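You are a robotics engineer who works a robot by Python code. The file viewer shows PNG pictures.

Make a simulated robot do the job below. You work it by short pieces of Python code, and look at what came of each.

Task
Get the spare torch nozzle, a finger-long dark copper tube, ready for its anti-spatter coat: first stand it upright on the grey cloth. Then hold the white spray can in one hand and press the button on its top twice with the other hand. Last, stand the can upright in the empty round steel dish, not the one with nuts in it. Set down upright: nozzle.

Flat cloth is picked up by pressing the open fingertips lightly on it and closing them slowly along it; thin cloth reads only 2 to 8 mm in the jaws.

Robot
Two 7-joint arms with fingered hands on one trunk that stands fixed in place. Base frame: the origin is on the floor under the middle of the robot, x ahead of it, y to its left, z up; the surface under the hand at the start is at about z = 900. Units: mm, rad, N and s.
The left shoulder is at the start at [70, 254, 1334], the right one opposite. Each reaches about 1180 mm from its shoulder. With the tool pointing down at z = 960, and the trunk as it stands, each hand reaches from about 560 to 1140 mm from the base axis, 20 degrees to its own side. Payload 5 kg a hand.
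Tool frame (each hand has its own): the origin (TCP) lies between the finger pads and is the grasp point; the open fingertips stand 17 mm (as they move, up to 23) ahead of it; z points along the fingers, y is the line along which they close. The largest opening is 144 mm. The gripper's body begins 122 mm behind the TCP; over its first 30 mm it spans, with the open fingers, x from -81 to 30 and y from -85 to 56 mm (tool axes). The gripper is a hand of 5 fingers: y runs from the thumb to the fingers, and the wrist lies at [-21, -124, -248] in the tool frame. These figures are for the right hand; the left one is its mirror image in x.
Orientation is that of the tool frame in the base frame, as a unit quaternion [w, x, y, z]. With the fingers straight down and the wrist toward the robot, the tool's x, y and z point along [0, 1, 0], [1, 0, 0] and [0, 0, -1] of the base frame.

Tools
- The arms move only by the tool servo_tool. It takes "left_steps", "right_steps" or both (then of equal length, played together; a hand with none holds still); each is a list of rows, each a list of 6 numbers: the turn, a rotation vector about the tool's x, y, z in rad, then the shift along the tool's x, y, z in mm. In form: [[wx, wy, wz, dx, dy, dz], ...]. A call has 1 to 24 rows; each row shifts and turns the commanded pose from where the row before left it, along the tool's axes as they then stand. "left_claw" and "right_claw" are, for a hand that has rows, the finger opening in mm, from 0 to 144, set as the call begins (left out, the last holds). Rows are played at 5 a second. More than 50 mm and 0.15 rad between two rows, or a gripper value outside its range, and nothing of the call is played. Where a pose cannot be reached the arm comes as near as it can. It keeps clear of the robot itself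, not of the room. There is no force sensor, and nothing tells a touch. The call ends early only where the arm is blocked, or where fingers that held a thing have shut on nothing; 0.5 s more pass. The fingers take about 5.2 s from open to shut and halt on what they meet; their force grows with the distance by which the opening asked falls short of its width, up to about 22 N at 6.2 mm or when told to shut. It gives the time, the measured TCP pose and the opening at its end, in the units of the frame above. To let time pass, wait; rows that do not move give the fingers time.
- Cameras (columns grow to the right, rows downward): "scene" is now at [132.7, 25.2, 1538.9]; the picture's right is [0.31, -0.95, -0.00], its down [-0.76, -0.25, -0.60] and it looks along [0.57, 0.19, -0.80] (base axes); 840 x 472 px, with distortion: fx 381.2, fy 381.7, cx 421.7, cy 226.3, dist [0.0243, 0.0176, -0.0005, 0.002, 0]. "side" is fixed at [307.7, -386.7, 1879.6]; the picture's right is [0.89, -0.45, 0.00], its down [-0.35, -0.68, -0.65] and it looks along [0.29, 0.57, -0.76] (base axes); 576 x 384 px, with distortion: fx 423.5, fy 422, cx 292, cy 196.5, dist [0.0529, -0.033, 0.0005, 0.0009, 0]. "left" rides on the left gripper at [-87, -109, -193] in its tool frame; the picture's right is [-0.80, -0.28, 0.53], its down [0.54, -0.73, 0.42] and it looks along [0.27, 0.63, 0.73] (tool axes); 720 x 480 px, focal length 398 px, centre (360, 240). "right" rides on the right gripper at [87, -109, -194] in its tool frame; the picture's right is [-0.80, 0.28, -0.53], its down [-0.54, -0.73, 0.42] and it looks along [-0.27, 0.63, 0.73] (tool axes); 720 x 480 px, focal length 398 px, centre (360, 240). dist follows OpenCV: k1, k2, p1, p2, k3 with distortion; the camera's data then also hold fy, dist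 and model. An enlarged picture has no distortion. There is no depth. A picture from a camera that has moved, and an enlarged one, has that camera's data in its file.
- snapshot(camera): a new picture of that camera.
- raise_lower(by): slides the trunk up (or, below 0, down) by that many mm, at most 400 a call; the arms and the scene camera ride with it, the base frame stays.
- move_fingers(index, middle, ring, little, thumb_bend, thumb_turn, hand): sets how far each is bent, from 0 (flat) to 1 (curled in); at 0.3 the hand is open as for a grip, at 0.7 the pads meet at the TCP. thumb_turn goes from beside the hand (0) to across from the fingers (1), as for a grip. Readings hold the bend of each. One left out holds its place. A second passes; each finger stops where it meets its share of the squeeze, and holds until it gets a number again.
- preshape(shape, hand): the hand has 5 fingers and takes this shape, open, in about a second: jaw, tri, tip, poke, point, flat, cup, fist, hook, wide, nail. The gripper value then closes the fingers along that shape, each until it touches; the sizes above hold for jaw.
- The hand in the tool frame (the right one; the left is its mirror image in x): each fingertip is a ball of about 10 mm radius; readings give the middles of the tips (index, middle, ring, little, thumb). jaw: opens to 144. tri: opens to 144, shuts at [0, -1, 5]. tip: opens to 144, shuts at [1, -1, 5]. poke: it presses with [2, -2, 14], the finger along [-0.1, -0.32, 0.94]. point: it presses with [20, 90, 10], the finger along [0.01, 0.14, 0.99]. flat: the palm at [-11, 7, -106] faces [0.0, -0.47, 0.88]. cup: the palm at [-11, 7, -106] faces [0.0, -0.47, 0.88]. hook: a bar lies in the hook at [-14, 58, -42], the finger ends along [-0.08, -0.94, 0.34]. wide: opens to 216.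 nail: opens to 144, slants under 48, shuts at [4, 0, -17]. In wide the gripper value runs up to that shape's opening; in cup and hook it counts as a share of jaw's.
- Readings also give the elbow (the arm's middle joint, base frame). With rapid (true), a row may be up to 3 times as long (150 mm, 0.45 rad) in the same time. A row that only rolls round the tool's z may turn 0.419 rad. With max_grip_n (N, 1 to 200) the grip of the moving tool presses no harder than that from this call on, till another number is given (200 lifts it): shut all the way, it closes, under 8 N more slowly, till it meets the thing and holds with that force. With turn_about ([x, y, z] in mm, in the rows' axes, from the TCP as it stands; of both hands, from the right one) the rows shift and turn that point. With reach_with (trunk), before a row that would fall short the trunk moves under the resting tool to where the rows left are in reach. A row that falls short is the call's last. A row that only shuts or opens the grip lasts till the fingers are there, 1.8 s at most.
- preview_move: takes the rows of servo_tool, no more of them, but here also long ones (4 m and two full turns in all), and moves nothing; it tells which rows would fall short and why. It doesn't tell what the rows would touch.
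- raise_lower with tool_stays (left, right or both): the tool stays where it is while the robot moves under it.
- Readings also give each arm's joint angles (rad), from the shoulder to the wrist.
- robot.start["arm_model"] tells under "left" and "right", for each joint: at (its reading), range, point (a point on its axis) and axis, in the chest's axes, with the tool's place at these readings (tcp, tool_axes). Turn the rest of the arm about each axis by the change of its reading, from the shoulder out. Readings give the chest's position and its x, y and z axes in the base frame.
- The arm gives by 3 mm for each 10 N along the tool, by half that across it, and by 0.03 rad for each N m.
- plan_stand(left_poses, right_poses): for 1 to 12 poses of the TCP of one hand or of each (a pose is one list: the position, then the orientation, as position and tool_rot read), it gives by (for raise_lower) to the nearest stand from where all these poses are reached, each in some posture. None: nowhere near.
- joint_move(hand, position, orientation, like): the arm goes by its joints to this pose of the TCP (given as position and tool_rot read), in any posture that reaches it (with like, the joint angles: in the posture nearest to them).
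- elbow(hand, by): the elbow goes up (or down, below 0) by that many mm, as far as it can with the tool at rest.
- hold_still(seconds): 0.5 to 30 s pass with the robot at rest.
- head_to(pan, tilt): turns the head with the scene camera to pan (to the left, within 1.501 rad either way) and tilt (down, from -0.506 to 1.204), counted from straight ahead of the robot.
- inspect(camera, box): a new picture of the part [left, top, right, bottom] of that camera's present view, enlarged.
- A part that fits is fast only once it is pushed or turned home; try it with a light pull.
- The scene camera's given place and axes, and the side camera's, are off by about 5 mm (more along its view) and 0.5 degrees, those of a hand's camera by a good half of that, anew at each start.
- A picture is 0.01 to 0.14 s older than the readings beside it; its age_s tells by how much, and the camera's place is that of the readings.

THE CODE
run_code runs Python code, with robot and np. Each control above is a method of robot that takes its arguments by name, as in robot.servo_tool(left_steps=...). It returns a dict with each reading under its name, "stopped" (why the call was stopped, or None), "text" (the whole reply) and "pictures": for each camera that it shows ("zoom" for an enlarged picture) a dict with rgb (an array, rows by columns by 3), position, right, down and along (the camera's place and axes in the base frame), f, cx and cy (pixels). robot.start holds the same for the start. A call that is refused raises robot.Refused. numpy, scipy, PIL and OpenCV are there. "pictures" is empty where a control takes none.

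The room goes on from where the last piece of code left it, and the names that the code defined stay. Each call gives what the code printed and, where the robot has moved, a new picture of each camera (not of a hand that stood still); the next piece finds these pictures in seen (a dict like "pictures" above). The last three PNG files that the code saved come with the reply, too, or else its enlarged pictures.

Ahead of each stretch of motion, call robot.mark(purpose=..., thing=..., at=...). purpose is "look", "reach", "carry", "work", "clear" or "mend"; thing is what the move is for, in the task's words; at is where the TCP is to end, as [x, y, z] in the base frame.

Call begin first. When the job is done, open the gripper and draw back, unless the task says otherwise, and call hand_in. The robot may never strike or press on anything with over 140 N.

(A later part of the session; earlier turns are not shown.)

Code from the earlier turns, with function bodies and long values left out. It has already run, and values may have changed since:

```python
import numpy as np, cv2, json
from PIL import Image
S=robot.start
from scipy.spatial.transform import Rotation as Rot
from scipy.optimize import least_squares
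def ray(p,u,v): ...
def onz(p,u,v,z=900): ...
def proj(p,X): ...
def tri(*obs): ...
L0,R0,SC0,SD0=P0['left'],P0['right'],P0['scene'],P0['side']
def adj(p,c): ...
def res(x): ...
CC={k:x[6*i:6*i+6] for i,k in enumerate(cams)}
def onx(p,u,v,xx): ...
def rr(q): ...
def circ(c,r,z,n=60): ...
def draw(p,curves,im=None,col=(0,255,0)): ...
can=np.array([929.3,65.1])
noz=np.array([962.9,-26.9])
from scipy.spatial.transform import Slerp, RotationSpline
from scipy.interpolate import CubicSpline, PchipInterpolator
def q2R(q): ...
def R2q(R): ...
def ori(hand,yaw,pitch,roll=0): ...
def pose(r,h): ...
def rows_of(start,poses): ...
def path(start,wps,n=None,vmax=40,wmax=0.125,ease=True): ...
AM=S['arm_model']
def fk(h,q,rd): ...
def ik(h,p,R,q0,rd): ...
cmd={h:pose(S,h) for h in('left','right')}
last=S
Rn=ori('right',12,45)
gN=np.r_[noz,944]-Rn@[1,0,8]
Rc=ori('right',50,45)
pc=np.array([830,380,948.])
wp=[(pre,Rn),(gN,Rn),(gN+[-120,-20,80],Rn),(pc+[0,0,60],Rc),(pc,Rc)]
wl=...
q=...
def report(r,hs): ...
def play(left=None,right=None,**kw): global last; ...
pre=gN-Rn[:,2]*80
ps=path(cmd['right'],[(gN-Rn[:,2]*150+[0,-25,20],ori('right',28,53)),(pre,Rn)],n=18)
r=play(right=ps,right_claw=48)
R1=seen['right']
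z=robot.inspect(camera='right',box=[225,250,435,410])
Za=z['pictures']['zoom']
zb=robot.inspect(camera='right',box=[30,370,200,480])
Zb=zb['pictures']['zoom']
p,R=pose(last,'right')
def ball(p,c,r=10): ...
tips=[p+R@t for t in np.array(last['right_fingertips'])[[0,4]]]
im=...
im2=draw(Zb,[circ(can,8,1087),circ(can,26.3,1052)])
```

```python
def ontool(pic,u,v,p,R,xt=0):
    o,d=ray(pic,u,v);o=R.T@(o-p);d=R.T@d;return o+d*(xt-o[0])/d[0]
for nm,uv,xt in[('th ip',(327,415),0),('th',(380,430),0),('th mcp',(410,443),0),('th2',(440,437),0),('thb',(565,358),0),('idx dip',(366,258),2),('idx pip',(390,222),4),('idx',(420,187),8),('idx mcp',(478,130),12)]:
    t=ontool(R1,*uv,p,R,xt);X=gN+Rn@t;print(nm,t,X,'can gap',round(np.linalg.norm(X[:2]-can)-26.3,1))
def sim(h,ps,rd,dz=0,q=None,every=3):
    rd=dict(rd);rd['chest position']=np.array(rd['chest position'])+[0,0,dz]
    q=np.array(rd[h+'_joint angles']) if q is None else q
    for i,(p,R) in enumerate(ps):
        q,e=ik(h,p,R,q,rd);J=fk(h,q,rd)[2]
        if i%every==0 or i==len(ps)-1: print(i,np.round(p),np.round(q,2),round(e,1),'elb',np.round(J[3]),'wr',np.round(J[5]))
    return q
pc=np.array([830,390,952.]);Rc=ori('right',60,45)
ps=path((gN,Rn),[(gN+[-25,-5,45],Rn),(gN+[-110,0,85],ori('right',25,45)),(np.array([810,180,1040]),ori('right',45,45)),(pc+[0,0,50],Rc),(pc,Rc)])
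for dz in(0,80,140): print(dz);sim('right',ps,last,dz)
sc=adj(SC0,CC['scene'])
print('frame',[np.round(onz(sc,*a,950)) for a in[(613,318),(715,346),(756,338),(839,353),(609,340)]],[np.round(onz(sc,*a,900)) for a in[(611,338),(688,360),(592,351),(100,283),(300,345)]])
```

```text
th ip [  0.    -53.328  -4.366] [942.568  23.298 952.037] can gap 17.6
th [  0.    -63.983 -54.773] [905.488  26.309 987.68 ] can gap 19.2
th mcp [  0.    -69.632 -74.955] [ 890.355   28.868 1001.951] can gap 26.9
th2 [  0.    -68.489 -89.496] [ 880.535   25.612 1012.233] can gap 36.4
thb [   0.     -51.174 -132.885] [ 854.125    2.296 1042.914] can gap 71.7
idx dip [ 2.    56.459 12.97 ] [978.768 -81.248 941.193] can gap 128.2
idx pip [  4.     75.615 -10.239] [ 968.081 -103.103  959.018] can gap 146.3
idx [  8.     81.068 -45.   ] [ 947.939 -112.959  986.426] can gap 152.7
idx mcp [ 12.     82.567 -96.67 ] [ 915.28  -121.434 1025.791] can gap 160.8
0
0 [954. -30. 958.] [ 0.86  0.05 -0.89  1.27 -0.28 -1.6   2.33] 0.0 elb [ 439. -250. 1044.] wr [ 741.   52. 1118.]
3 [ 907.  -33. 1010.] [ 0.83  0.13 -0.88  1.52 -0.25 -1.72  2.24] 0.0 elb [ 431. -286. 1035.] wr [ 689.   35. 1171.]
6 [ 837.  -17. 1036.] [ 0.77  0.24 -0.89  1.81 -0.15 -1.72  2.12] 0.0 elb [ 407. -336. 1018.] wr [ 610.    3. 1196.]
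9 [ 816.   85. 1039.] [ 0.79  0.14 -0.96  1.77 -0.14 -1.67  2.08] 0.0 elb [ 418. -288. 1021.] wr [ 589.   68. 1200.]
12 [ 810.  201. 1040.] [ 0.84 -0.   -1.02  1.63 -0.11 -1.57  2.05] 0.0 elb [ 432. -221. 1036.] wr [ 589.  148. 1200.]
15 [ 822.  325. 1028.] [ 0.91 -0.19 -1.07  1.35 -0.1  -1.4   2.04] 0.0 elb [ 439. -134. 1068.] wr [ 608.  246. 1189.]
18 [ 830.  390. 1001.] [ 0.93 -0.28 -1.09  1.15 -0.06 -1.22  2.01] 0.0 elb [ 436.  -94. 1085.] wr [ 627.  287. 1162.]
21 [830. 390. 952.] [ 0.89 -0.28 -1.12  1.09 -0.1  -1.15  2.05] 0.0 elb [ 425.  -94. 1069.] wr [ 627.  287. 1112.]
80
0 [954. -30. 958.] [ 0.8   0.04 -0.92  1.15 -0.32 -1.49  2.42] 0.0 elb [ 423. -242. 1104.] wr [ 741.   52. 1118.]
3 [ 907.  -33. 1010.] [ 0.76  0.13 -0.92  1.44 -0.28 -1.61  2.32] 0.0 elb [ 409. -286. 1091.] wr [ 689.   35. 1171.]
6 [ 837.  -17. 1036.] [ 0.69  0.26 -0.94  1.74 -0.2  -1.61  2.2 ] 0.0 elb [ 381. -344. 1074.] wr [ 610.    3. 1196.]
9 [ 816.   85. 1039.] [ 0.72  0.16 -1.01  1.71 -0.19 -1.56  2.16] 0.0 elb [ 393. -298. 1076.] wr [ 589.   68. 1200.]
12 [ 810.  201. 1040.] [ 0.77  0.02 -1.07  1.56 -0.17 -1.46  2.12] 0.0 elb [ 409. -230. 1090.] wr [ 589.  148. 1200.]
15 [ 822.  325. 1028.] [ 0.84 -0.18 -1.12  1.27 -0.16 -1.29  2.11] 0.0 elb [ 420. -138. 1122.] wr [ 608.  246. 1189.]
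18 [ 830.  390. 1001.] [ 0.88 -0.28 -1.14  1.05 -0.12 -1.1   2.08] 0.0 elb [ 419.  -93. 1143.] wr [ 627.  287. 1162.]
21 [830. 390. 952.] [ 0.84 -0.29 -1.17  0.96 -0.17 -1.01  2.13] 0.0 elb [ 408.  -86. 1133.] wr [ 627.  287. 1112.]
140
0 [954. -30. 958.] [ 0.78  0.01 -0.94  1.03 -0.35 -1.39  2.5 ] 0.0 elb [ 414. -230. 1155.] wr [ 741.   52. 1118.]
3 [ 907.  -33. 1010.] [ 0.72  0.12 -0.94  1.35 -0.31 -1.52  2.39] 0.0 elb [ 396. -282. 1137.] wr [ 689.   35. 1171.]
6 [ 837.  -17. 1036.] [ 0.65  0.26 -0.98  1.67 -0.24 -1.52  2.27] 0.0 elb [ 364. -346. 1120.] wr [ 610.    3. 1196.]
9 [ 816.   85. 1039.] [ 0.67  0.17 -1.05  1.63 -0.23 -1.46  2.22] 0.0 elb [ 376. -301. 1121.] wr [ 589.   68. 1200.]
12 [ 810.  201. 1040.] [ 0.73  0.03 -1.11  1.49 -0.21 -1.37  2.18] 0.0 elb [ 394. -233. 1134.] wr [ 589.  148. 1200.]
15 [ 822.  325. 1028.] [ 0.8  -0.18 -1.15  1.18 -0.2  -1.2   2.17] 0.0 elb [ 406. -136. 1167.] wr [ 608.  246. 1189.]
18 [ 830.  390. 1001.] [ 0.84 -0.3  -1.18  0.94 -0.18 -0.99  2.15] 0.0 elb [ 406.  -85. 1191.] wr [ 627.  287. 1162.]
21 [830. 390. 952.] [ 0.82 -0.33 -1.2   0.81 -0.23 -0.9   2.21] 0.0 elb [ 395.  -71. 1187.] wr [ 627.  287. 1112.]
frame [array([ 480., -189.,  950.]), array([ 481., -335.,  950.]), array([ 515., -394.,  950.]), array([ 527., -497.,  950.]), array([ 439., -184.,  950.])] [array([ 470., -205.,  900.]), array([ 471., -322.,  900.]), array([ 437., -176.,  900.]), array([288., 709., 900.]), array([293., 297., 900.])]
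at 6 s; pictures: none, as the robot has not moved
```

```python
cmd['right']=pose(last,'right')
Rn=ori('right',9,45);gN=np.r_[noz+[0.3,0],944]-Rn@[0,0,5.3]
robot.mark(purpose='reach',thing='spare torch nozzle',at=[float(v) for v in gN])
r=play(right=path(cmd['right'],[(gN,Rn)],n=7),right_claw=42)
def look_noz(c,zb=900,box=[270,250,450,400]):
    Za=robot.inspect(camera='right',box=box)['pictures']['zoom']
    p,R=pose(last,'right');tips=[p+R@t for t in np.array(last['right_fingertips'])[[0,4]]]
    print('tips',tips)
    im=draw(Za,[circ(c,11.3,zb),circ(c,11.3,zb+44),circ(c,9,zb+69.5)]+[ball(Za,t) for t in tips])
    Image.fromarray(np.hstack([im,Za['rgb']])).save('a.png');return Za
Zc=look_noz(noz)
```

```text
t 7.5 stopped None chest [9.2, 3.5, 1333.5]
right pos [958.6 -28.4 946.5] err [-0.898 -0.914 -1.248] rot err [-0.001  0.005  0.001] w 41.0 
  elbow [441.8, -236.7, 1046.6] q [0.86, 0.023, -0.883, 1.222, -0.312, -1.627, 2.372] 
  tips [[0.6, 32.5, 6.0], [-11.5, -4.9, -66.7], [-34.9, -10.4, -78.4], [-50.6, -12.1, -88.1], [0.0, -32.4, 3.3]] [0.57, 0.93, 0.95, 0.96, 0.58, 1.0]
tips [array([968.303, -59.764, 942.657]), array([955.794,   3.962, 944.154])]
at 7 s; pictures: scene, right, side, a.png
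```

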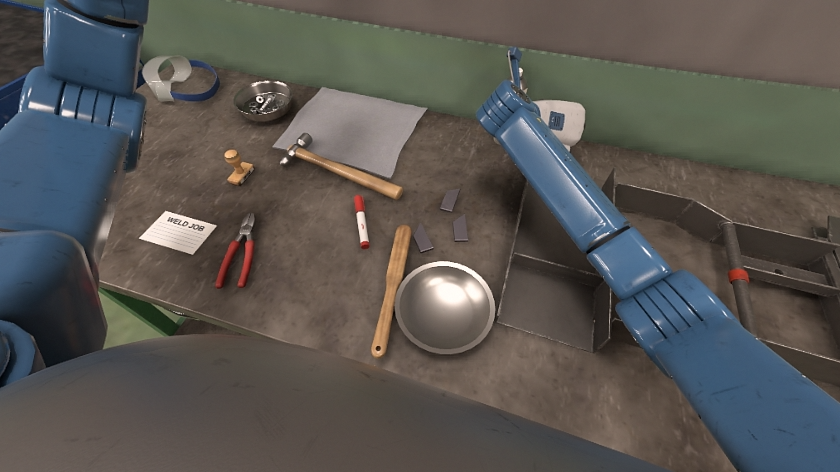

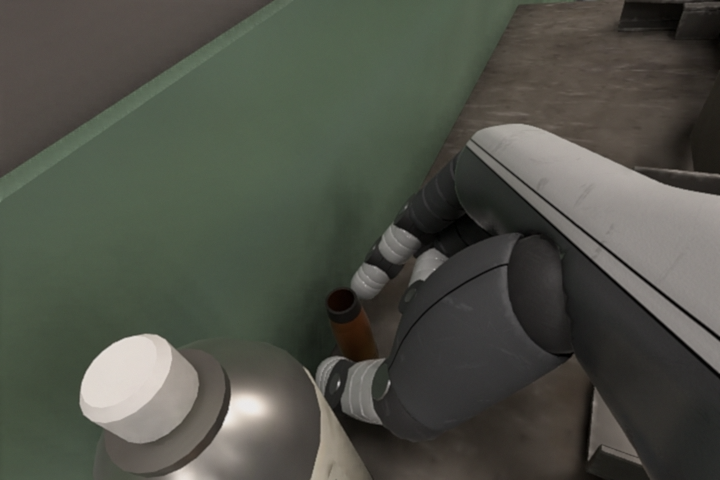

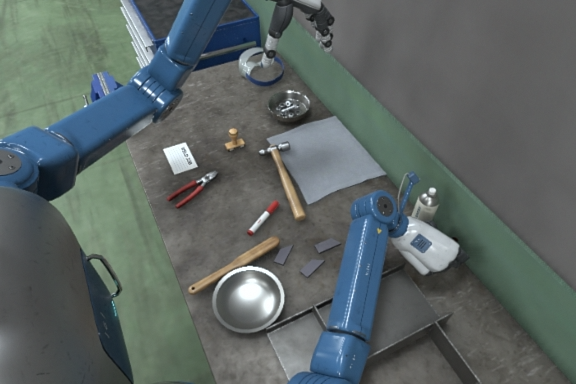

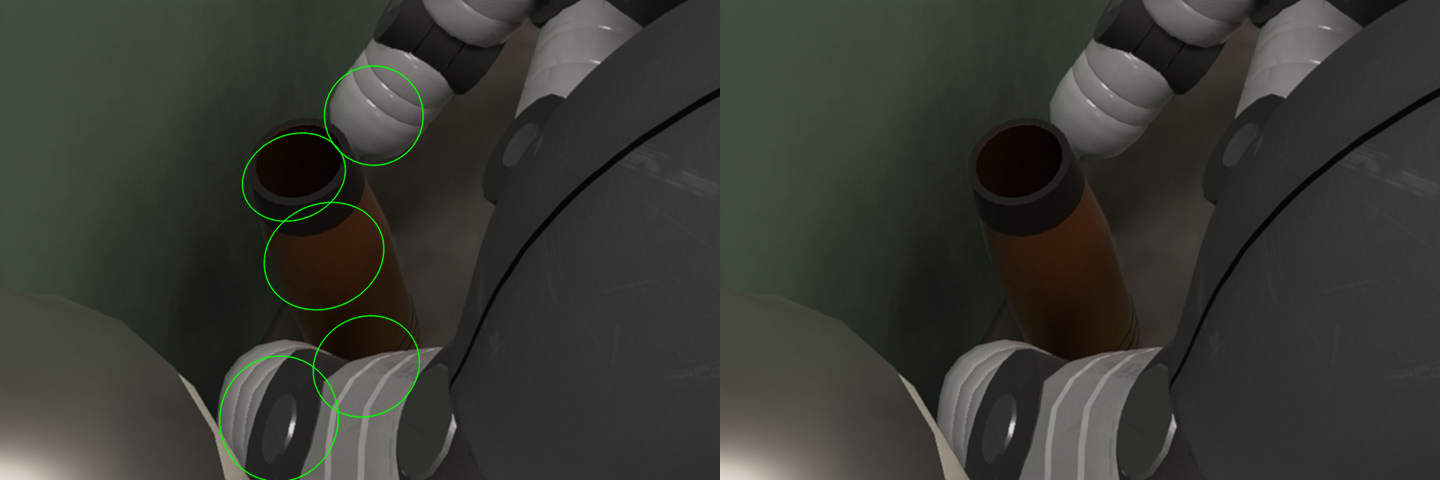

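```python
print(onz(Zc,299.5,161.5,969.5))
cmd['right']=pose(last,'right')
g=(cmd['right'][0]+[1.0,-1.3,0.5],cmd['right'][1])
r=play(right=[g]*3,right_claw=0,max_grip_n=10)
Zc=look_noz(noz)
```

```text
[963.203 -29.828 969.5  ]
t 8.5 stopped None chest [9.2, 3.3, 1333.5]
right pos [959.1 -28.4 947.7] err [-0.5  1.3  0.7] rot err [0. 0. 0.] w 12.8 
  elbow [441.8, -236.7, 1046.6] q [0.862, 0.023, -0.883, 1.222, -0.312, -1.627, 2.37] 
  tips [[0.7, 18.2, 7.2], [-11.5, -4.9, -66.7], [-34.9, -10.4, -78.4], [-50.6, -12.1, -88.1], [0.1, -22.8, 5.3]] [0.63, 0.93, 0.95, 0.96, 0.65, 1.0]
tips [array([967.456, -45.498, 943.074]), array([959.263,  -5.286, 944.002])]
at 8 s; pictures: scene, right, side, a.png
```

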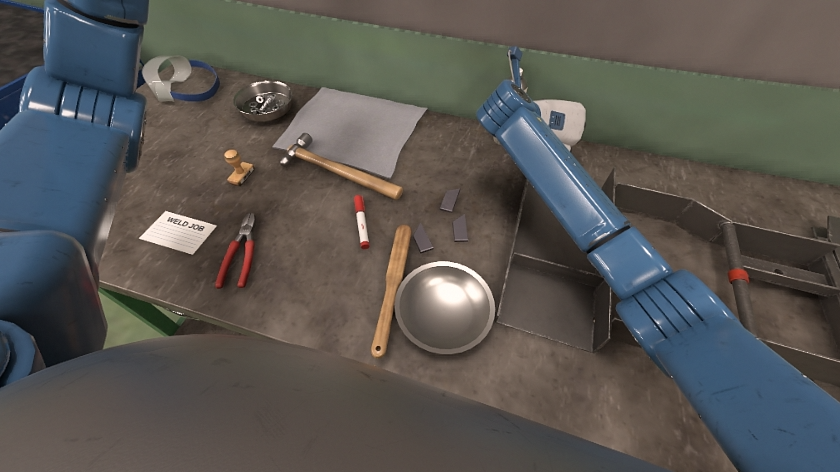

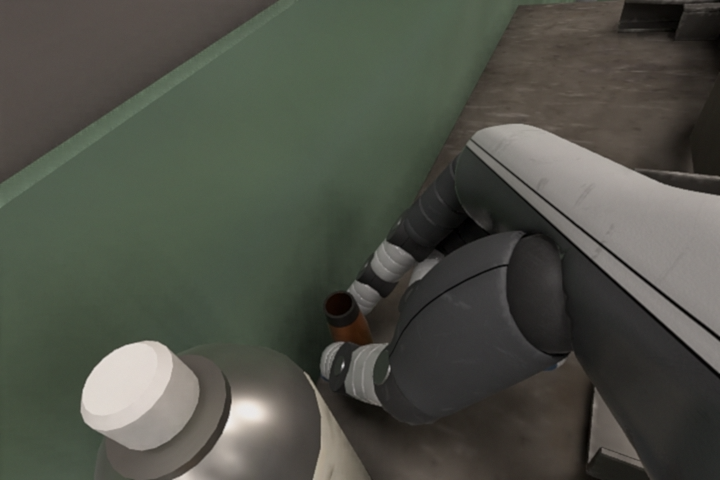

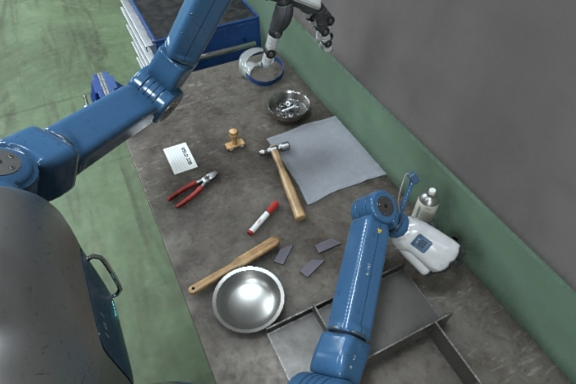

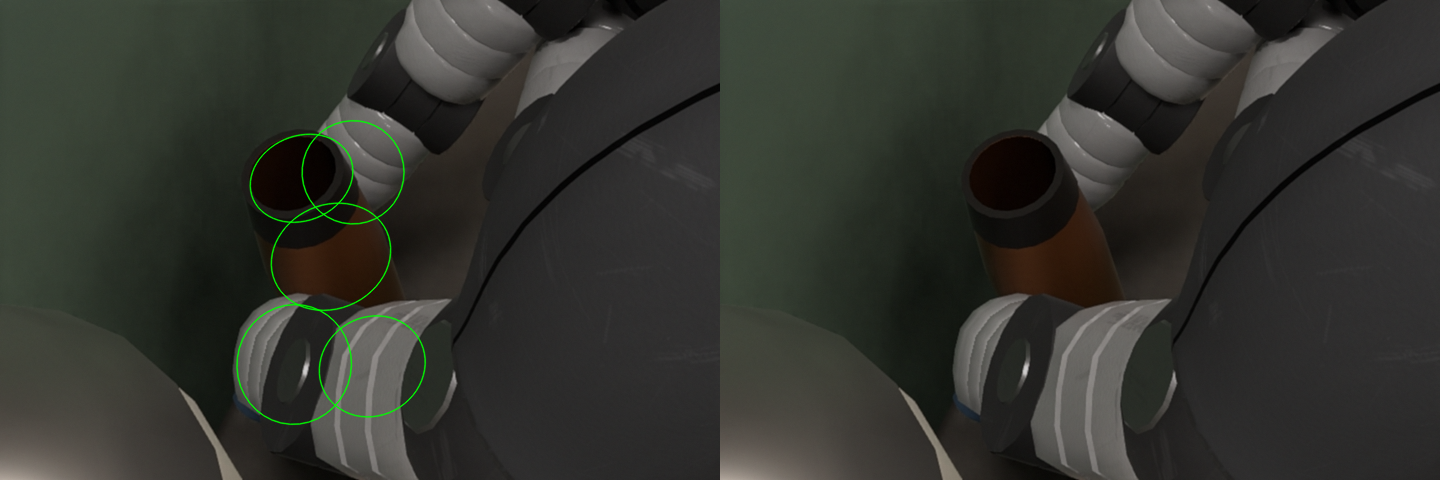

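```python
gp,gR=cmd['right'];gp_meas=pose(last,'right');Zgrip=Zc
def yawed(R,a): return Rot.from_euler('z',a,degrees=True).as_matrix()@R
tgt=np.array([835,400.])
Rc=yawed(gR,50);pc=np.r_[tgt,944]-Rc@[0,0,6];pc[2]=gp[2]
psC=path(cmd['right'],[(gp+[-14,-4,35],gR),(gp+[-95,-12,120],yawed(gR,8)),(np.array([815,90,1105]),yawed(gR,22)),(np.array([815,270,1075]),yawed(gR,40)),(pc+[0,-12,55],Rc),(pc+[0,0,25],Rc)],n=24)
sim('right',psC,last,every=2)
print(np.linalg.norm(np.array(rows_of(cmd['right'],psC))[:,3:],axis=1))
hp=np.array([[0,-45,0],[0,-62,-55],[0,-68,-80],[0,0,6],[0,60,0],[10,85,-60]])
print([round(min(np.linalg.norm((p+R@h)[:2]-can)-26.3 for h in hp)) for p,R in psC])
print(robot.preview_move(right_steps=rows_of(cmd['right'],psC))['text'])
Zl=robot.inspect(camera='left',box=[350,210,660,450])['pictures']['zoom']
Image.fromarray(draw(adj(Zl,CC['left']),[circ(tgt,11.3,904)])).save('a.png')
Ze=robot.inspect(camera='scene',box=[340,140,430,200])['pictures']['zoom'];Image.fromarray(Ze['rgb']).save('b.png')
```

```text
0 [957. -31. 955.] [ 0.87  0.02 -0.88  1.21 -0.3  -1.62  2.36] 0.0 elb [ 443. -236. 1048.] wr [ 750.   62. 1116.]
2 [943. -34. 987.] [ 0.87  0.05 -0.87  1.32 -0.29 -1.69  2.32] 0.0 elb [ 444. -248. 1049.] wr [ 735.   57. 1149.]
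4 [ 899.  -40. 1036.] [ 0.85  0.12 -0.86  1.55 -0.25 -1.79  2.23] 0.0 elb [ 437. -282. 1042.] wr [ 686.   37. 1198.]
6 [ 859.  -40. 1072.] [ 0.83  0.17 -0.85  1.73 -0.21 -1.86  2.15] 0.0 elb [ 431. -307. 1039.] wr [ 640.   19. 1233.]
8 [ 830.   10. 1094.] [ 0.85  0.14 -0.88  1.79 -0.18 -1.88  2.11] 0.0 elb [ 436. -291. 1042.] wr [ 606.   45. 1255.]
10 [ 815.   83. 1105.] [ 0.87  0.06 -0.92  1.76 -0.17 -1.86  2.09] 0.0 elb [ 444. -252. 1049.] wr [ 589.   95. 1266.]
12 [ 815.  146. 1101.] [ 0.89 -0.   -0.96  1.7  -0.15 -1.78  2.06] 0.0 elb [ 448. -221. 1056.] wr [ 589.  132. 1263.]
14 [ 815.  211. 1090.] [ 0.9  -0.07 -0.99  1.6  -0.12 -1.68  2.05] 0.0 elb [ 448. -190. 1062.] wr [ 591.  172. 1251.]
16 [ 815.  272. 1075.] [ 0.92 -0.13 -1.02  1.5  -0.09 -1.56  2.02] 0.0 elb [ 447. -161. 1069.] wr [ 597.  209. 1236.]
18 [ 823.  332. 1048.] [ 0.93 -0.21 -1.05  1.34 -0.08 -1.42  2.02] 0.0 elb [ 444. -126. 1078.] wr [ 611.  252. 1210.]
20 [ 832.  378. 1010.] [ 0.94 -0.27 -1.08  1.18 -0.07 -1.26  2.01] 0.0 elb [ 437.  -98. 1085.] wr [ 627.  282. 1172.]
22 [833. 394. 980.] [ 0.92 -0.3  -1.1   1.1  -0.09 -1.19  2.03] 0.0 elb [ 430.  -85. 1082.] wr [ 629.  295. 1142.]
23 [833. 396. 972.] [ 0.92 -0.3  -1.1   1.08 -0.1  -1.18  2.04] 0.0 elb [ 428.  -83. 1081.] wr [ 629.  297. 1133.]
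[ 8.272 14.927 20.797 29.892 35.868 31.71  21.983 26.383 36.172 39.847 36.291 30.735 31.928 32.74  32.829 32.154 30.702 32.013 34.32  33.732 27.091 19.184
 15.121  8.524]
[19, 23, 29, 33, 47, 65, 79, 85, 83, 80, 64, 55, 59, 64, 75, 94, 118, 143, 170, 196, 216, 227, 232, 235]
every row is in reach
right fingertips at the last pose, as now bent (base frame): [[851.0, 394.0, 968.0], [800.0, 353.0, 1012.0], [783.0, 335.0, 1003.0], [772.0, 320.0, 999.0], [815.0, 413.0, 969.0]]
at 8 s; pictures: scene, side, a.png, b.png
```

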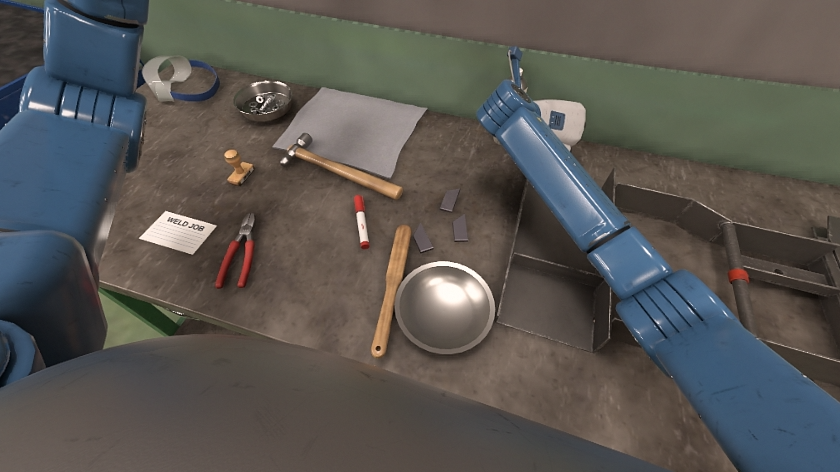

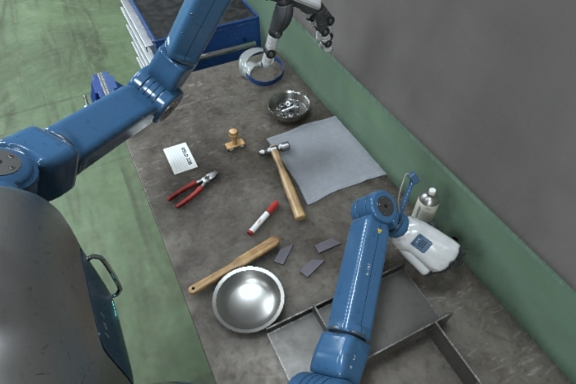

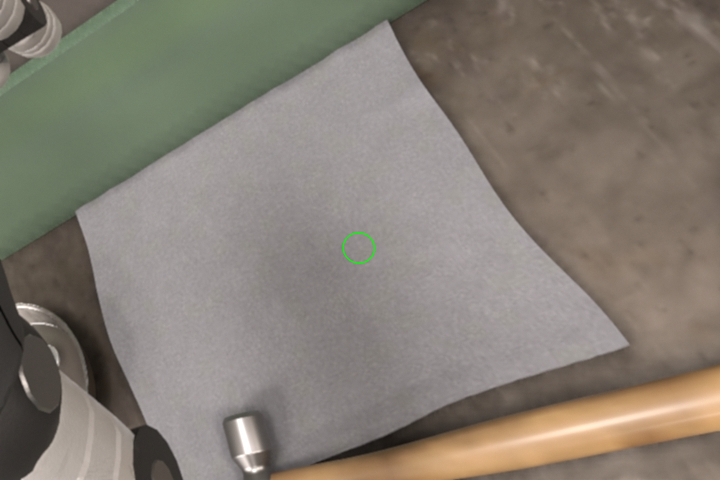

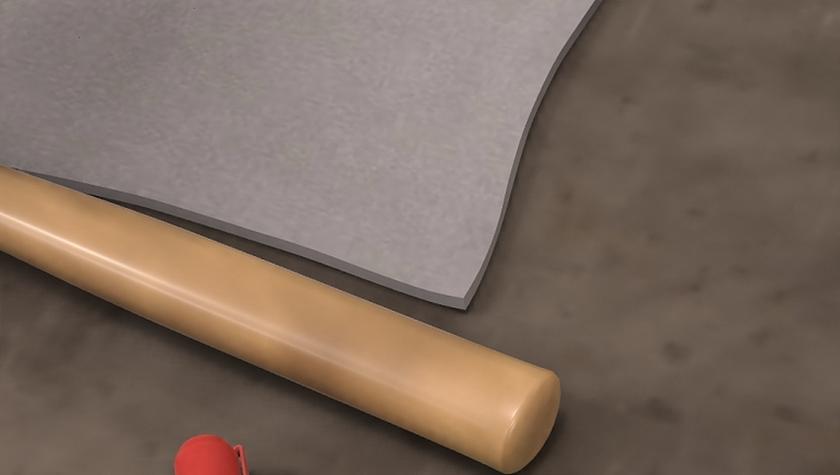

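```python
psC=path(cmd['right'],[(gp+[-14,-4,35],gR),(gp+[-95,-12,120],yawed(gR,8)),(np.array([815,90,1095]),yawed(gR,22)),(np.array([815,270,1058]),yawed(gR,40)),(pc+[0,-12,52],Rc),(pc+[0,0,22],Rc)],n=24)
robot.mark(purpose='carry',thing='spare torch nozzle',at=[float(v) for v in pc+[0,0,5]])
r=play(right=psC)
Zc=look_noz(tgt,922)
ims=[];ZZ={}
for c in('left','scene','side'):
    pic=robot.snapshot(camera=c)['pictures'][c];u,v=proj(pic,np.r_[tgt,945])[0]
    ZZ[c]=robot.inspect(camera=c,box=[int(u-60),int(v-40),int(u+60),int(v+40)])['pictures']['zoom'];ims.append(cv2.resize(ZZ[c]['rgb'],None,fx=480/ZZ[c]['rgb'].shape[0],fy=480/ZZ[c]['rgb'].shape[0]))
Image.fromarray(np.hstack(ims)).save('b.png')
```

```text
t: 11.4
left_position: [734.4, 424.5, 1318.2]
left_tool_rot: [0.001, 0.707, 0.707, -0.002]
left_width: 143.6
left_shape: jaw
left_bend: [0.3, 0.3, 0.3, 0.3, 0.3, 0.97]
left_fingertips: [[-9.1, 81.1, 5.0], [15.2, 81.5, 6.0], [39.2, 82.9, -1.0], [61.8, 80.7, -25.7], [-0.1, -83.4, 3.2]]
left_joint angles: [1.119, 0.766, -0.271, 1.805, 0.906, -1.997, 0.391]
left_elbow: [396.7, 572.1, 1215.7]
right_position: [814.6, 88.2, 1095.3]
right_tool_rot: [-0.098, 0.892, 0.244, 0.367]
right_width: 0.0
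right_shape: tip
right_bend: [0.67, 0.93, 0.95, 0.96, 0.7, 1.0]
right_fingertips: [[2.3, 8.6, 6.6], [-11.5, -4.9, -66.7], [-34.2, -9.0, -79.0], [-50.6, -12.1, -88.1], [-0.4, -10.8, 4.7]]
right_joint angles: [0.869, 0.059, -0.942, 1.772, -0.18, -1.862, 2.101]
right_elbow: [439.6, -255.6, 1046.7]
right joints allow a turn about the tool's z of: [0.524, -6.283]
trunk travel left (down, up): [-432.0, 508.0]
chest position: [7.0, 2.6, 1333.6]
chest axes: [[1.0, 0.0, -0.0055], [0.0, 1.0, -0.0022], [0.0055, 0.0022, 1.0]]
head pan, tilt: [0.314, 0.918]
stopped in row 12 (right hand): the held thing left the tool; the commanded pose is now the measured one
t 11.4 stopped stopped in row 12 (right hand): the held thing left the tool; the commanded pose is now the measured one chest [7.0, 2.6, 1333.6]
right pos [ 814.6   88.2 1095.3] err [ -18.23  -308.181  126.3  ] rot err [-0.003 -0.003 -0.498] w 0.0 
  elbow [439.6, -255.6, 1046.7] q [0.869, 0.059, -0.942, 1.772, -0.18, -1.862, 2.101] 
  tips [[2.3, 8.6, 6.6], [-11.5, -4.9, -66.7], [-34.2, -9.0, -79.0], [-50.6, -12.1, -88.1], [-0.4, -10.8, 4.7]] [0.67, 0.93, 0.95, 0.96, 0.7, 1.0]
tips [array([ 824.378,   83.963, 1092.259]), array([ 811.729,   99.025, 1091.63 ])]
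at 12 s; pictures: scene, right, side, a.png
```

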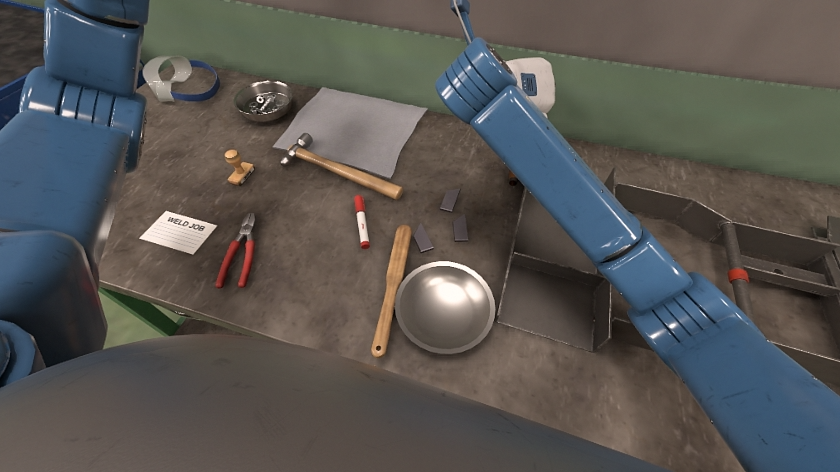

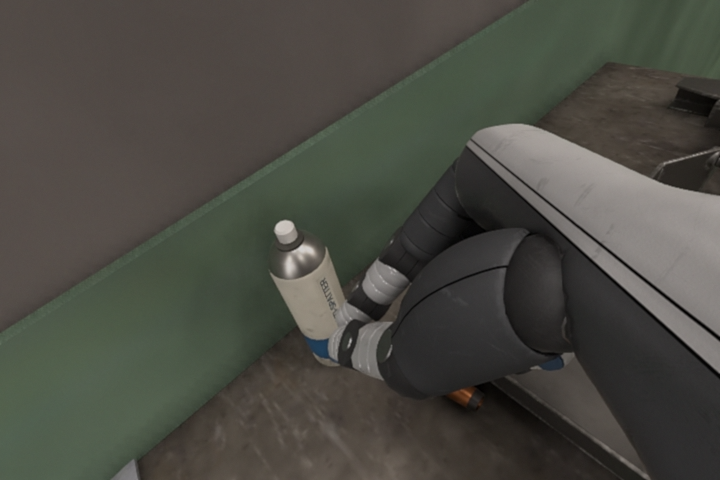

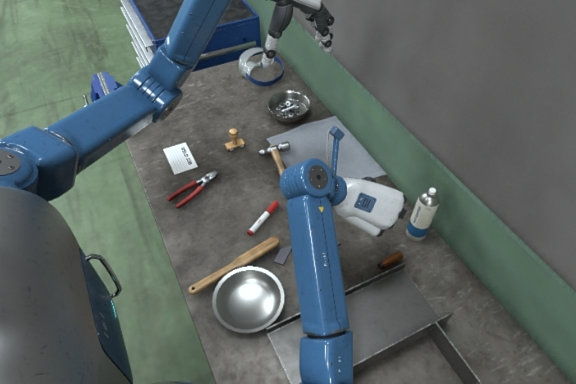

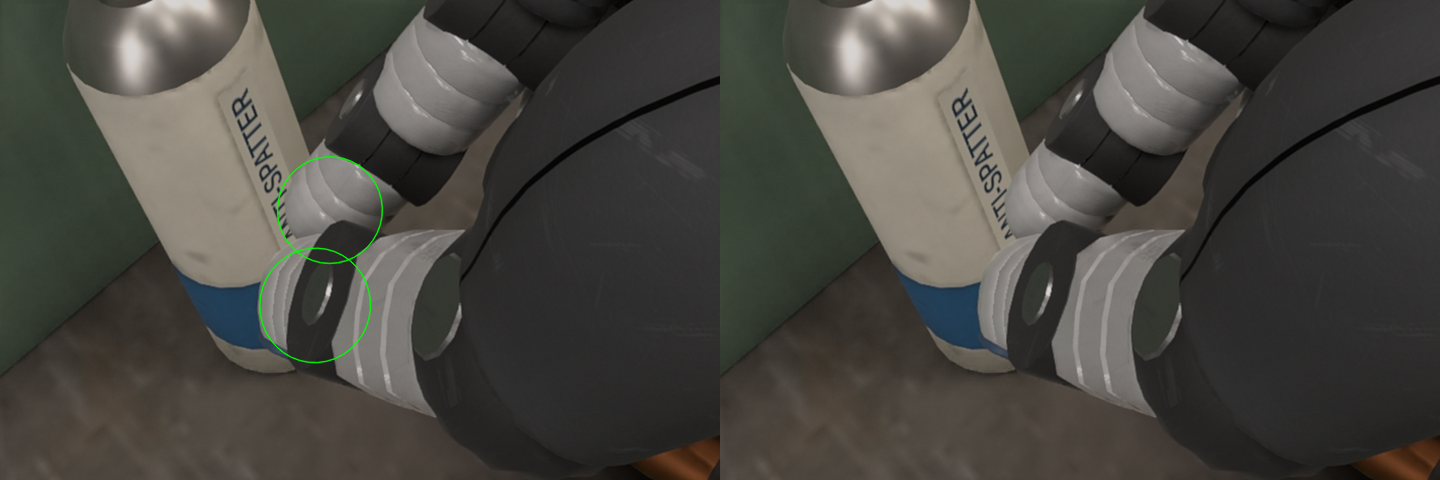

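```python
cmd['right']=pose(last,'right')
def zoomat(c,X,w=60):
    pic=robot.snapshot(camera=c)['pictures'][c];u,v=proj(pic,X)[0];H,W=pic['rgb'].shape[:2];h=w*H/W
    u=np.clip(u,w,W-w);v=np.clip(v,h,H-h)
    return robot.inspect(camera=c,box=[int(u-w),int(v-h),int(u+w),int(v+h)])['pictures']['zoom']
X=np.array([815,20,911.])
ZZ={c:zoomat(c,X,w) for c,w in(('side',48),('right',90),('scene',70),('left',90))}
def sheet(ims,name):
    Image.fromarray(np.hstack([cv2.resize(i,None,fx=480/i.shape[0],fy=480/i.shape[0]) for i in ims])).save(name)
Image.fromarray(ZZ['side']['rgb']).save('a.png');sheet([ZZ['right']['rgb'],ZZ['left']['rgb']],'b.png');Image.fromarray(ZZ['scene']['rgb']).save('c.png')
```

```text
at 15 s; pictures: a.png, b.png, c.png
```

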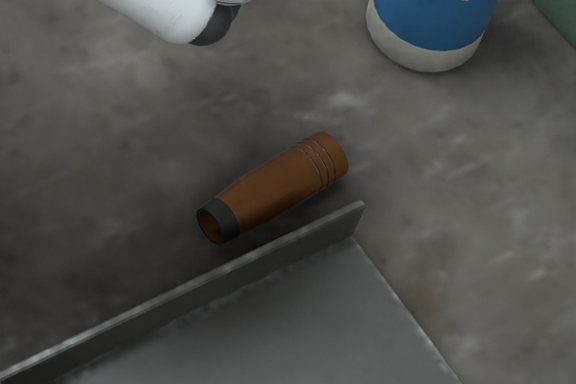

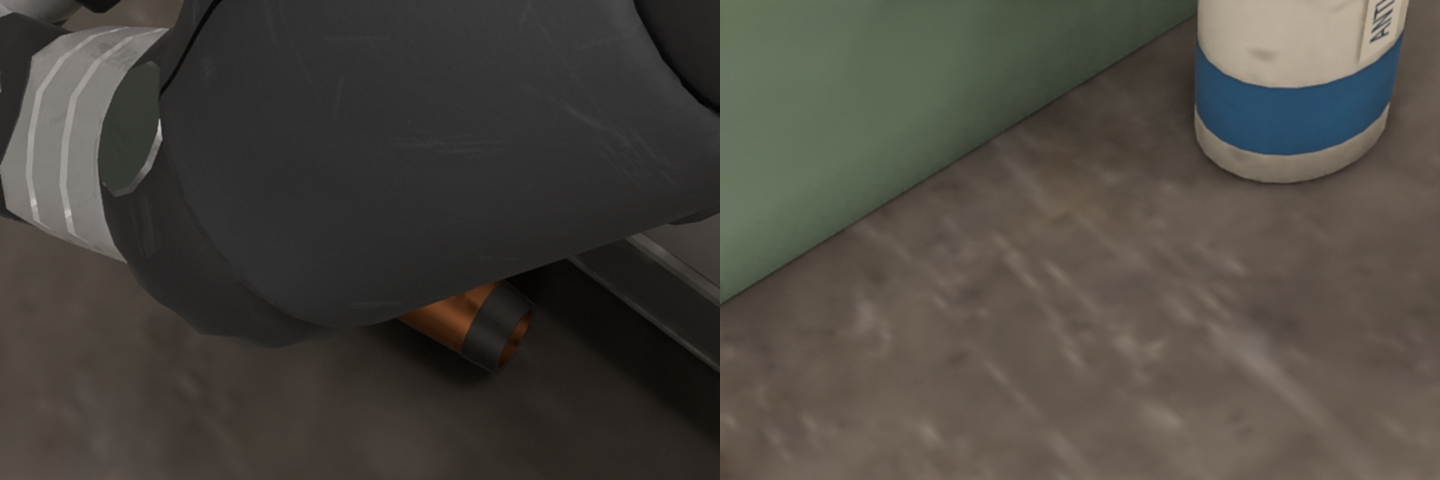

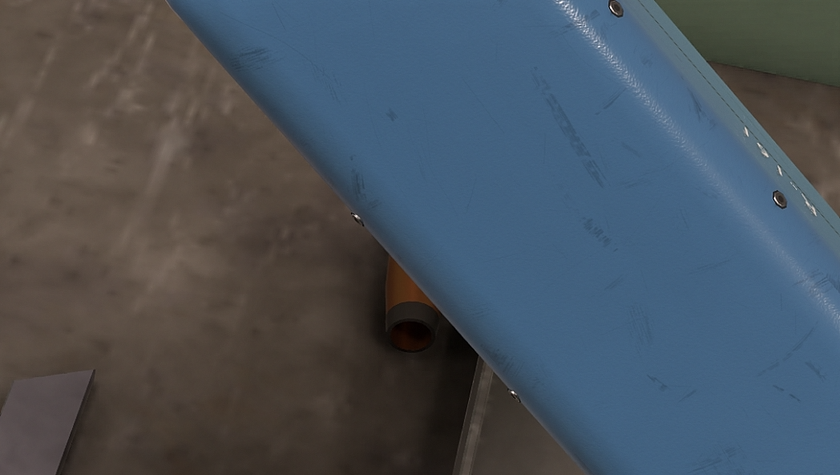

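```python
Z0=ZZ
ZZ={c:zoomat(c,X,w) for c,w in(('side',48),('right',90),('scene',70))}
sd=adj(Z0['side'],CC['side']);sc=adj(Z0['scene'],CC['scene'])
print(tri((sd,210,226),(sc,411,334),(Z0['right'],516,338)))
print(onz(sd,210,226,911.3),onz(sc,411,334,911.3),onz(Z0['right'],516,338,911.3),'base',onz(sd,332,153,911.3))
print('flange',onz(sd,363,202,927.6),onz(sd,0,380,927.6),onz(Z0['right'],719,365,927.6),onz(Z0['right'],570,260,927.6),onz(sc,477,360,927.6))
sheet([ZZ['side']['rgb'],ZZ['right']['rgb'],ZZ['scene']['rgb']],'a.png')
```

```text
(array([773.726,  15.744, 911.809]), array([0.702, 1.333, 1.9  ]))
[773.246  16.111 911.3  ] [773.266  16.886 911.3  ] [775.078  13.949 911.3  ] base [843.344  22.621 911.3  ]
flange [831.491 -10.689 927.6  ] [646.673 -12.138 927.6  ] [737.764  -4.504 927.6  ] [773.417  -2.976 927.6  ] [751.092  -8.01  927.6  ]
at 15 s; pictures: none, as the robot has not moved
```

View /workdir/runs/start0/a.png

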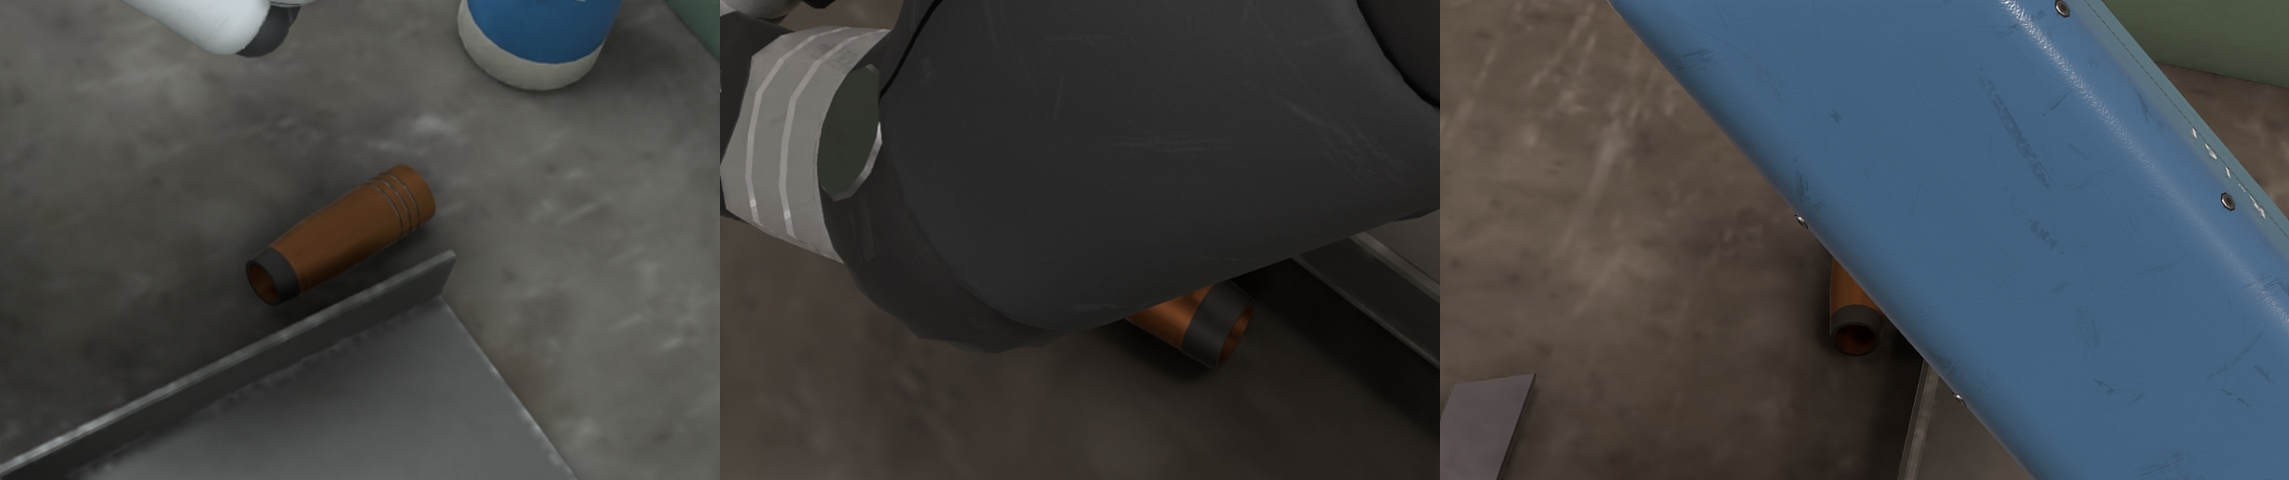

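```python
top=np.array([773.8,15.6,911.3]);base=np.array([843.4,22.2,911.3]);mid=(top+base)/2
ayaw=np.degrees(np.arctan2(*(base-top)[[1,0]]));print(ayaw,np.linalg.norm(base-top))
def caps(h,p,R,J=None,w=70,shape='tip'):
    t=w/2+10
    C=[([-21,-124,-248],[-21,-124,-248],52),([-21,-124,-248],[-21,-50,-160],32),([-21,-50,-160],[8,30,-108],25),([-21,-50,-160],[-58,30,-110],25),([8,30,-108],[-58,30,-110],25),
       ([0,-40,-135],[0,-45-t*.3,-75],20),([0,-45-t*.3,-75],[0,-t*.75-22,-20],13),([0,-t*.75-22,-20],[0,-t,4],10),
       ([12,38,-95],[8,25+t*.6,-40],11),([8,25+t*.6,-40],[1 if shape=='tip' else 9,t,6],10),([87,-109,-194],[87,-109,-194],25),([87,-109,-194],[-21,-90,-205],12)]
    for i,x in enumerate((-16,-39,-60)):
        if shape=='jaw' or (shape=='tri' and i==0): C+=[([x,38,-95],[x,25+t*.6,-40],11),([x,25+t*.6,-40],[x,t,(6,0,-20)[i]],10)]
        else: C+=[([x,38,-100],[x,28,-50-8*i],11),([x,28,-50-8*i],[x+4,-8,-67-10*i],10)]
    m=np.array([1 if h=='right' else -1,1,1])
    C=[(p+R@(m*a),p+R@(m*b),r) for a,b,r in C]
    if J is not None: C+=[(J[3],J[5],45),(J[1],J[3],60)]
    return C
def cloud(C):
    t=np.linspace(0,1,14)[:,None]
    return np.vstack([a+(b-a)*t for a,b,r in C]),np.repeat([c[2] for c in C],14)
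def gap(C1,C2):
    (A,ra),(B,rb)=cloud(C1),cloud(C2);D=np.linalg.norm(A[:,None]-B[None],axis=2)-ra[:,None]-rb[None];i,j=np.unravel_index(D.argmin(),D.shape);return round(D.min()),int(i//14),int(j//14)
Rp=ori('right',90+ayaw,90);gP=mid+[0,0,1.2]-Rp@[0,0,6]
def handover(c,yaw,tilt,roll=0):
    RL=ori('left',yaw,tilt,roll);a=RL[:,2]      # top -> base
    zR=RL[:,0];RR=np.stack([np.cross(a,zR),a,zR],1)
    return (c-RR@[0,0,6],RR),(c-a*6-RL@[3.5,0,5],RL)
for dz in(0,150):
  for yaw,tilt in((-45,20),(-30,25),(-60,20)):
    print('=== dz',dz,yaw,tilt)
    HR,HL=handover(np.array([800,170,1020.]),yaw,tilt)
    rd=dict(last);rd['chest position']=np.array(last['chest position'])+[0,0,dz]
    sR=(cmd['right'][0]+[0,0,dz],cmd['right'][1]);sL=(cmd['left'][0]+[0,0,dz],cmd['left'][1])
    q=sim('right',path(sR,[(gP,Rp)]),rd,every=99);q=sim('right',path((gP,Rp),[HR]),rd,q=q,every=99)
    ql=sim('left',path(sL,[HL]),rd,every=99)
    print('gap',gap(caps('right',*HR,fk('right',q,rd)[2]),caps('left',*HL,fk('left',ql,rd)[2],23,'tri')))
```

```text
5.417022113856608 69.91223068962972
=== dz 0 -45 20
0 [ 814.   86. 1089.] [ 0.87  0.07 -0.94  1.75 -0.15 -1.83  2.07] 0.0 elb [ 441. -259. 1048.] wr [ 589.   93. 1253.]
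11 [809.  19. 918.] [ 1.    0.33 -1.14  1.58  0.49 -1.4   0.97] 0.0 elb [ 457. -375. 1101.] wr [ 687.  -14. 1167.]
0 [808.  29. 926.] [ 1.01  0.3  -1.13  1.56  0.49 -1.45  1.02] 0.0 elb [ 463. -361. 1103.] wr [ 690.    1. 1176.]
7 [ 801.  169. 1026.] [ 1.18 -0.17 -0.93  1.03  0.53 -1.94  1.62] 0.0 elb [ 499. -146. 1181.] wr [ 764.  176. 1301.]
0 [ 737.  417. 1309.] [ 1.08  0.76 -0.26  1.8   0.89 -1.96  0.42] 0.0 elb [ 391.  569. 1201.] wr [ 609.  446. 1555.]
12 [ 794.  176. 1027.] [ 0.12  0.02 -0.    2.06  0.14 -0.89  1.25] 0.0 elb [161. 261. 874.] wr [ 536.  259. 1092.]
gap (15, 7, 9)
=== dz 0 -30 25
0 [ 814.   86. 1089.] [ 0.87  0.07 -0.94  1.75 -0.15 -1.83  2.07] 0.0 elb [ 441. -259. 1048.] wr [ 589.   93. 1253.]
11 [809.  19. 918.] [ 1.    0.33 -1.14  1.58  0.49 -1.4   0.97] 0.0 elb [ 457. -375. 1101.] wr [ 687.  -14. 1167.]
0 [808.  32. 928.] [ 1.01  0.29 -1.13  1.55  0.51 -1.45  1.01] 0.0 elb [ 465. -358. 1105.] wr [ 694.    3. 1180.]
6 [ 802.  169. 1025.] [ 1.21 -0.14 -0.95  1.    0.66 -1.84  1.37] 0.0 elb [ 506. -159. 1193.] wr [ 785.  154. 1303.]
0 [ 737.  417. 1309.] [ 1.08  0.76 -0.26  1.81  0.89 -1.96  0.43] 0.0 elb [ 391.  569. 1201.] wr [ 608.  444. 1554.]
12 [ 793.  174. 1028.] [ 0.15  0.05 -0.2   2.09 -0.35 -1.08  1.67] 0.0 elb [175. 270. 877.] wr [ 528.  184. 1113.]
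gap (15, 7, 9)
=== dz 0 -60 20
0 [ 814.   86. 1089.] [ 0.87  0.07 -0.94  1.75 -0.15 -1.83  2.07] 0.0 elb [ 441. -259. 1048.] wr [ 589.   93. 1253.]
11 [809.  19. 918.] [ 1.    0.33 -1.14  1.58  0.49 -1.4   0.97] 0.0 elb [ 457. -375. 1101.] wr [ 687.  -14. 1167.]
0 [808.  25. 923.] [ 1.    0.31 -1.13  1.57  0.49 -1.43  1.01] 0.0 elb [ 460. -366. 1102.] wr [ 688.   -4. 1172.]
10 [ 801.  168. 1026.] [ 1.18 -0.2  -0.9   1.    0.5  -2.01  1.86] 0.0 elb [ 496. -132. 1182.] wr [ 767.  185. 1301.]
0 [ 737.  416. 1308.] [ 1.08  0.75 -0.25  1.8   0.9  -1.96  0.42] 0.0 elb [ 391.  569. 1200.] wr [ 610.  447. 1554.]
11 [ 795.  178. 1027.] [ 0.18  0.1   0.08  1.97  0.6  -0.95  0.93] 0.0 elb [188. 305. 883.] wr [ 567.  324. 1092.]
gap (15, 7, 9)
=== dz 150 -45 20
0 [ 814.   86. 1234.] [ 0.86  0.08 -0.95  1.75 -0.15 -1.82  2.07] 0.0 elb [ 439. -260. 1196.] wr [ 589.   93. 1398.]
11 [809.  19. 918.] [ 0.9   0.31 -1.27  1.4   0.39 -1.15  1.04] 0.0 elb [ 432. -362. 1209.] wr [ 687.  -14. 1167.]
0 [808.  29. 926.] [ 0.9   0.28 -1.25  1.38  0.39 -1.2   1.09] 0.0 elb [ 437. -349. 1210.] wr [ 690.    1. 1176.]
7 [ 801.  169. 1026.] [ 1.05 -0.17 -1.02  0.93  0.48 -1.72  1.64] 0.0 elb [ 474. -145. 1273.] wr [ 764.  176. 1301.]
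0 [ 737.  418. 1456.] [ 1.08  0.76 -0.26  1.81  0.89 -1.96  0.42] 0.0 elb [ 389.  570. 1349.] wr [ 609.  446. 1702.]
13 [ 794.  176. 1027.] [ 0.01 -0.03  0.03  1.82  0.25 -0.55  1.07] 0.0 elb [ 109.  242. 1016.] wr [ 536.  259. 1092.]
gap (15, 7, 9)
=== dz 150 -30 25
0 [ 814.   86. 1234.] [ 0.86  0.08 -0.95  1.75 -0.15 -1.82  2.07] 0.0 elb [ 439. -260. 1196.] wr [ 589.   93. 1398.]
11 [809.  19. 918.] [ 0.9   0.31 -1.27  1.4   0.39 -1.15  1.04] 0.0 elb [ 432. -362. 1209.] wr [ 687.  -14. 1167.]
0 [808.  32. 928.] [ 0.91  0.27 -1.25  1.37  0.41 -1.21  1.07] 0.0 elb [ 439. -346. 1212.] wr [ 694.    3. 1180.]
6 [ 802.  169. 1025.] [ 1.08 -0.14 -1.05  0.89  0.62 -1.62  1.37] 0.0 elb [ 483. -156. 1286.] wr [ 785.  154. 1303.]
0 [ 736.  418. 1456.] [ 1.08  0.76 -0.26  1.81  0.89 -1.96  0.42] 0.0 elb [ 389.  570. 1349.] wr [ 608.  444. 1702.]
13 [ 793.  174. 1028.] [ 0.   -0.12 -0.06  1.86 -0.42 -0.67  1.6 ] 0.0 elb [ 105.  198. 1019.] wr [ 528.  184. 1113.]
gap (15, 7, 9)
=== dz 150 -60 20
0 [ 814.   86. 1234.] [ 0.86  0.08 -0.95  1.75 -0.15 -1.82  2.07] 0.0 elb [ 439. -260. 1196.] wr [ 589.   93. 1398.]
11 [809.  19. 918.] [ 0.9   0.31 -1.27  1.4   0.39 -1.15  1.04] 0.0 elb [ 432. -362. 1209.] wr [ 687.  -14. 1167.]
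0 [808.  25. 923.] [ 0.9   0.29 -1.26  1.39  0.38 -1.19  1.08] 0.0 elb [ 435. -354. 1209.] wr [ 688.   -4. 1172.]
10 [ 801.  168. 1026.] [ 1.03 -0.21 -0.96  0.88  0.42 -1.79  1.86] 0.0 elb [ 468. -127. 1271.] wr [ 767.  185. 1301.]
0 [ 737.  418. 1456.] [ 1.08  0.76 -0.26  1.8   0.9  -1.96  0.41] 0.0 elb [ 390.  570. 1350.] wr [ 610.  447. 1702.]
13 [ 795.  178. 1027.] [ 0.08  0.11  0.05  1.73  0.78 -0.65  0.67] 0.0 elb [ 140.  306. 1023.] wr [ 567.  324. 1092.]
gap (15, 7, 9)
at 15 s; pictures: none, as the robot has not moved
```

```python
robot.mark(purpose='mend',thing='spare torch nozzle',at=[float(v) for v in gP])
ps=path(cmd['right'],[(gP+[-8,12,95],ori('right',75,76)),(gP+[0,0,35],Rp)],n=17)
canC=[(np.r_[can,900],np.r_[can,1062],26.3)]
print([gap(caps('right',p,R,None,92),canC)[0] for p,R in ps])
r=play(right=ps,right_claw=92)
def tube(top,base):
    a=(base-top)/np.linalg.norm(base-top);u=np.cross(a,[.3,.2,1]);u/=np.linalg.norm(u);v=np.cross(a,u);t=np.linspace(0,2*np.pi,40)[:,None]
    return [top+a*s+r*(np.cos(t)*u+np.sin(t)*v) for s,r in((0,9),(25,11.3),(70,11.3))]
def tipsof(h,idx=(0,4)):
    p,R=pose(last,h);return [p+R@t for t in np.array(last[h+'_fingertips'])[list(idx)]]
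def views(X,curves,tips,cs=(('right',120),('side',48),('scene',70)),name='a.png'):
    Z={};ims=[]
    for c,w in cs:
        z=zoomat(c,X,w);Z[c]=adj(z,CC[c]) if c in('side','scene') else z
        ims.append(draw(Z[c],curves+[ball(Z[c],t) for t in tips]))
    sheet(ims,name);return Z
print(tipsof('right'))
Z=views(mid+[0,0,15],tube(top,base),tipsof('right'))
```

```text
[54, 54, 54, 54, 53, 53, 53, 53, 53, 52, 51, 49, 45, 41, 38, 35, 34]
t: 16.1
left_position: [734.7, 424.4, 1317.8]
left_tool_rot: [0.001, 0.707, 0.707, -0.002]
left_width: 143.6
left_shape: jaw
left_bend: [0.3, 0.3, 0.3, 0.3, 0.3, 0.97]
left_fingertips: [[-9.1, 81.1, 5.0], [15.2, 81.5, 6.0], [39.2, 82.9, -1.0], [61.8, 80.7, -25.7], [-0.1, -83.4, 3.2]]
left_joint angles: [1.119, 0.766, -0.271, 1.803, 0.904, -1.995, 0.391]
left_elbow: [395.1, 572.0, 1213.3]
right_position: [810.7, 79.2, 1087.3]
right_tool_rot: [-0.094, 0.888, 0.301, 0.334]
right_width: 93.8
right_shape: tip
right_bend: [0.44, 0.93, 0.95, 0.96, 0.44, 0.99]
right_fingertips: [[-0.5, 57.4, 5.4], [-11.5, -4.9, -66.7], [-35.2, -9.7, -78.0], [-50.6, -12.1, -88.1], [-0.2, -59.1, 4.3]]
right_joint angles: [0.869, 0.108, -0.937, 1.806, -0.103, -1.829, 1.993]
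right_elbow: [439.7, -278.8, 1046.3]
right joints allow a turn about the tool's z of: [0.349, -6.283]
trunk travel left (down, up): [-432.0, 508.0]
chest position: [6.7, 2.7, 1333.6]
chest axes: [[1.0, -0.0002, -0.0052], [0.0002, 1.0, -0.0024], [0.0052, 0.0024, 1.0]]
head pan, tilt: [0.314, 0.918]
stopped in row 5 (right hand): the arm was blocked; the commanded pose is now the measured one
t 16.1 stopped stopped in row 5 (right hand): the arm was blocked; the commanded pose is now the measured one chest [6.7, 2.7, 1333.6]
right pos [ 810.7   79.2 1087.3] err [  2.1  60.3 133.8] rot err [ 0.661 -0.331 -0.968] w 93.8 
  elbow [439.7, -278.8, 1046.3] q [0.869, 0.108, -0.937, 1.806, -0.103, -1.829, 1.993] 
  tips [[-0.5, 57.4, 5.4], [-11.5, -4.9, -66.7], [-35.2, -9.7, -78.0], [-50.6, -12.1, -88.1], [-0.2, -59.1, 4.3]] [0.44, 0.93, 0.95, 0.96, 0.44, 0.99]
[array([ 847.606,   34.973, 1084.835]), array([ 777.569,  128.03 , 1081.888])]
at 16 s; pictures: scene, right, side
```

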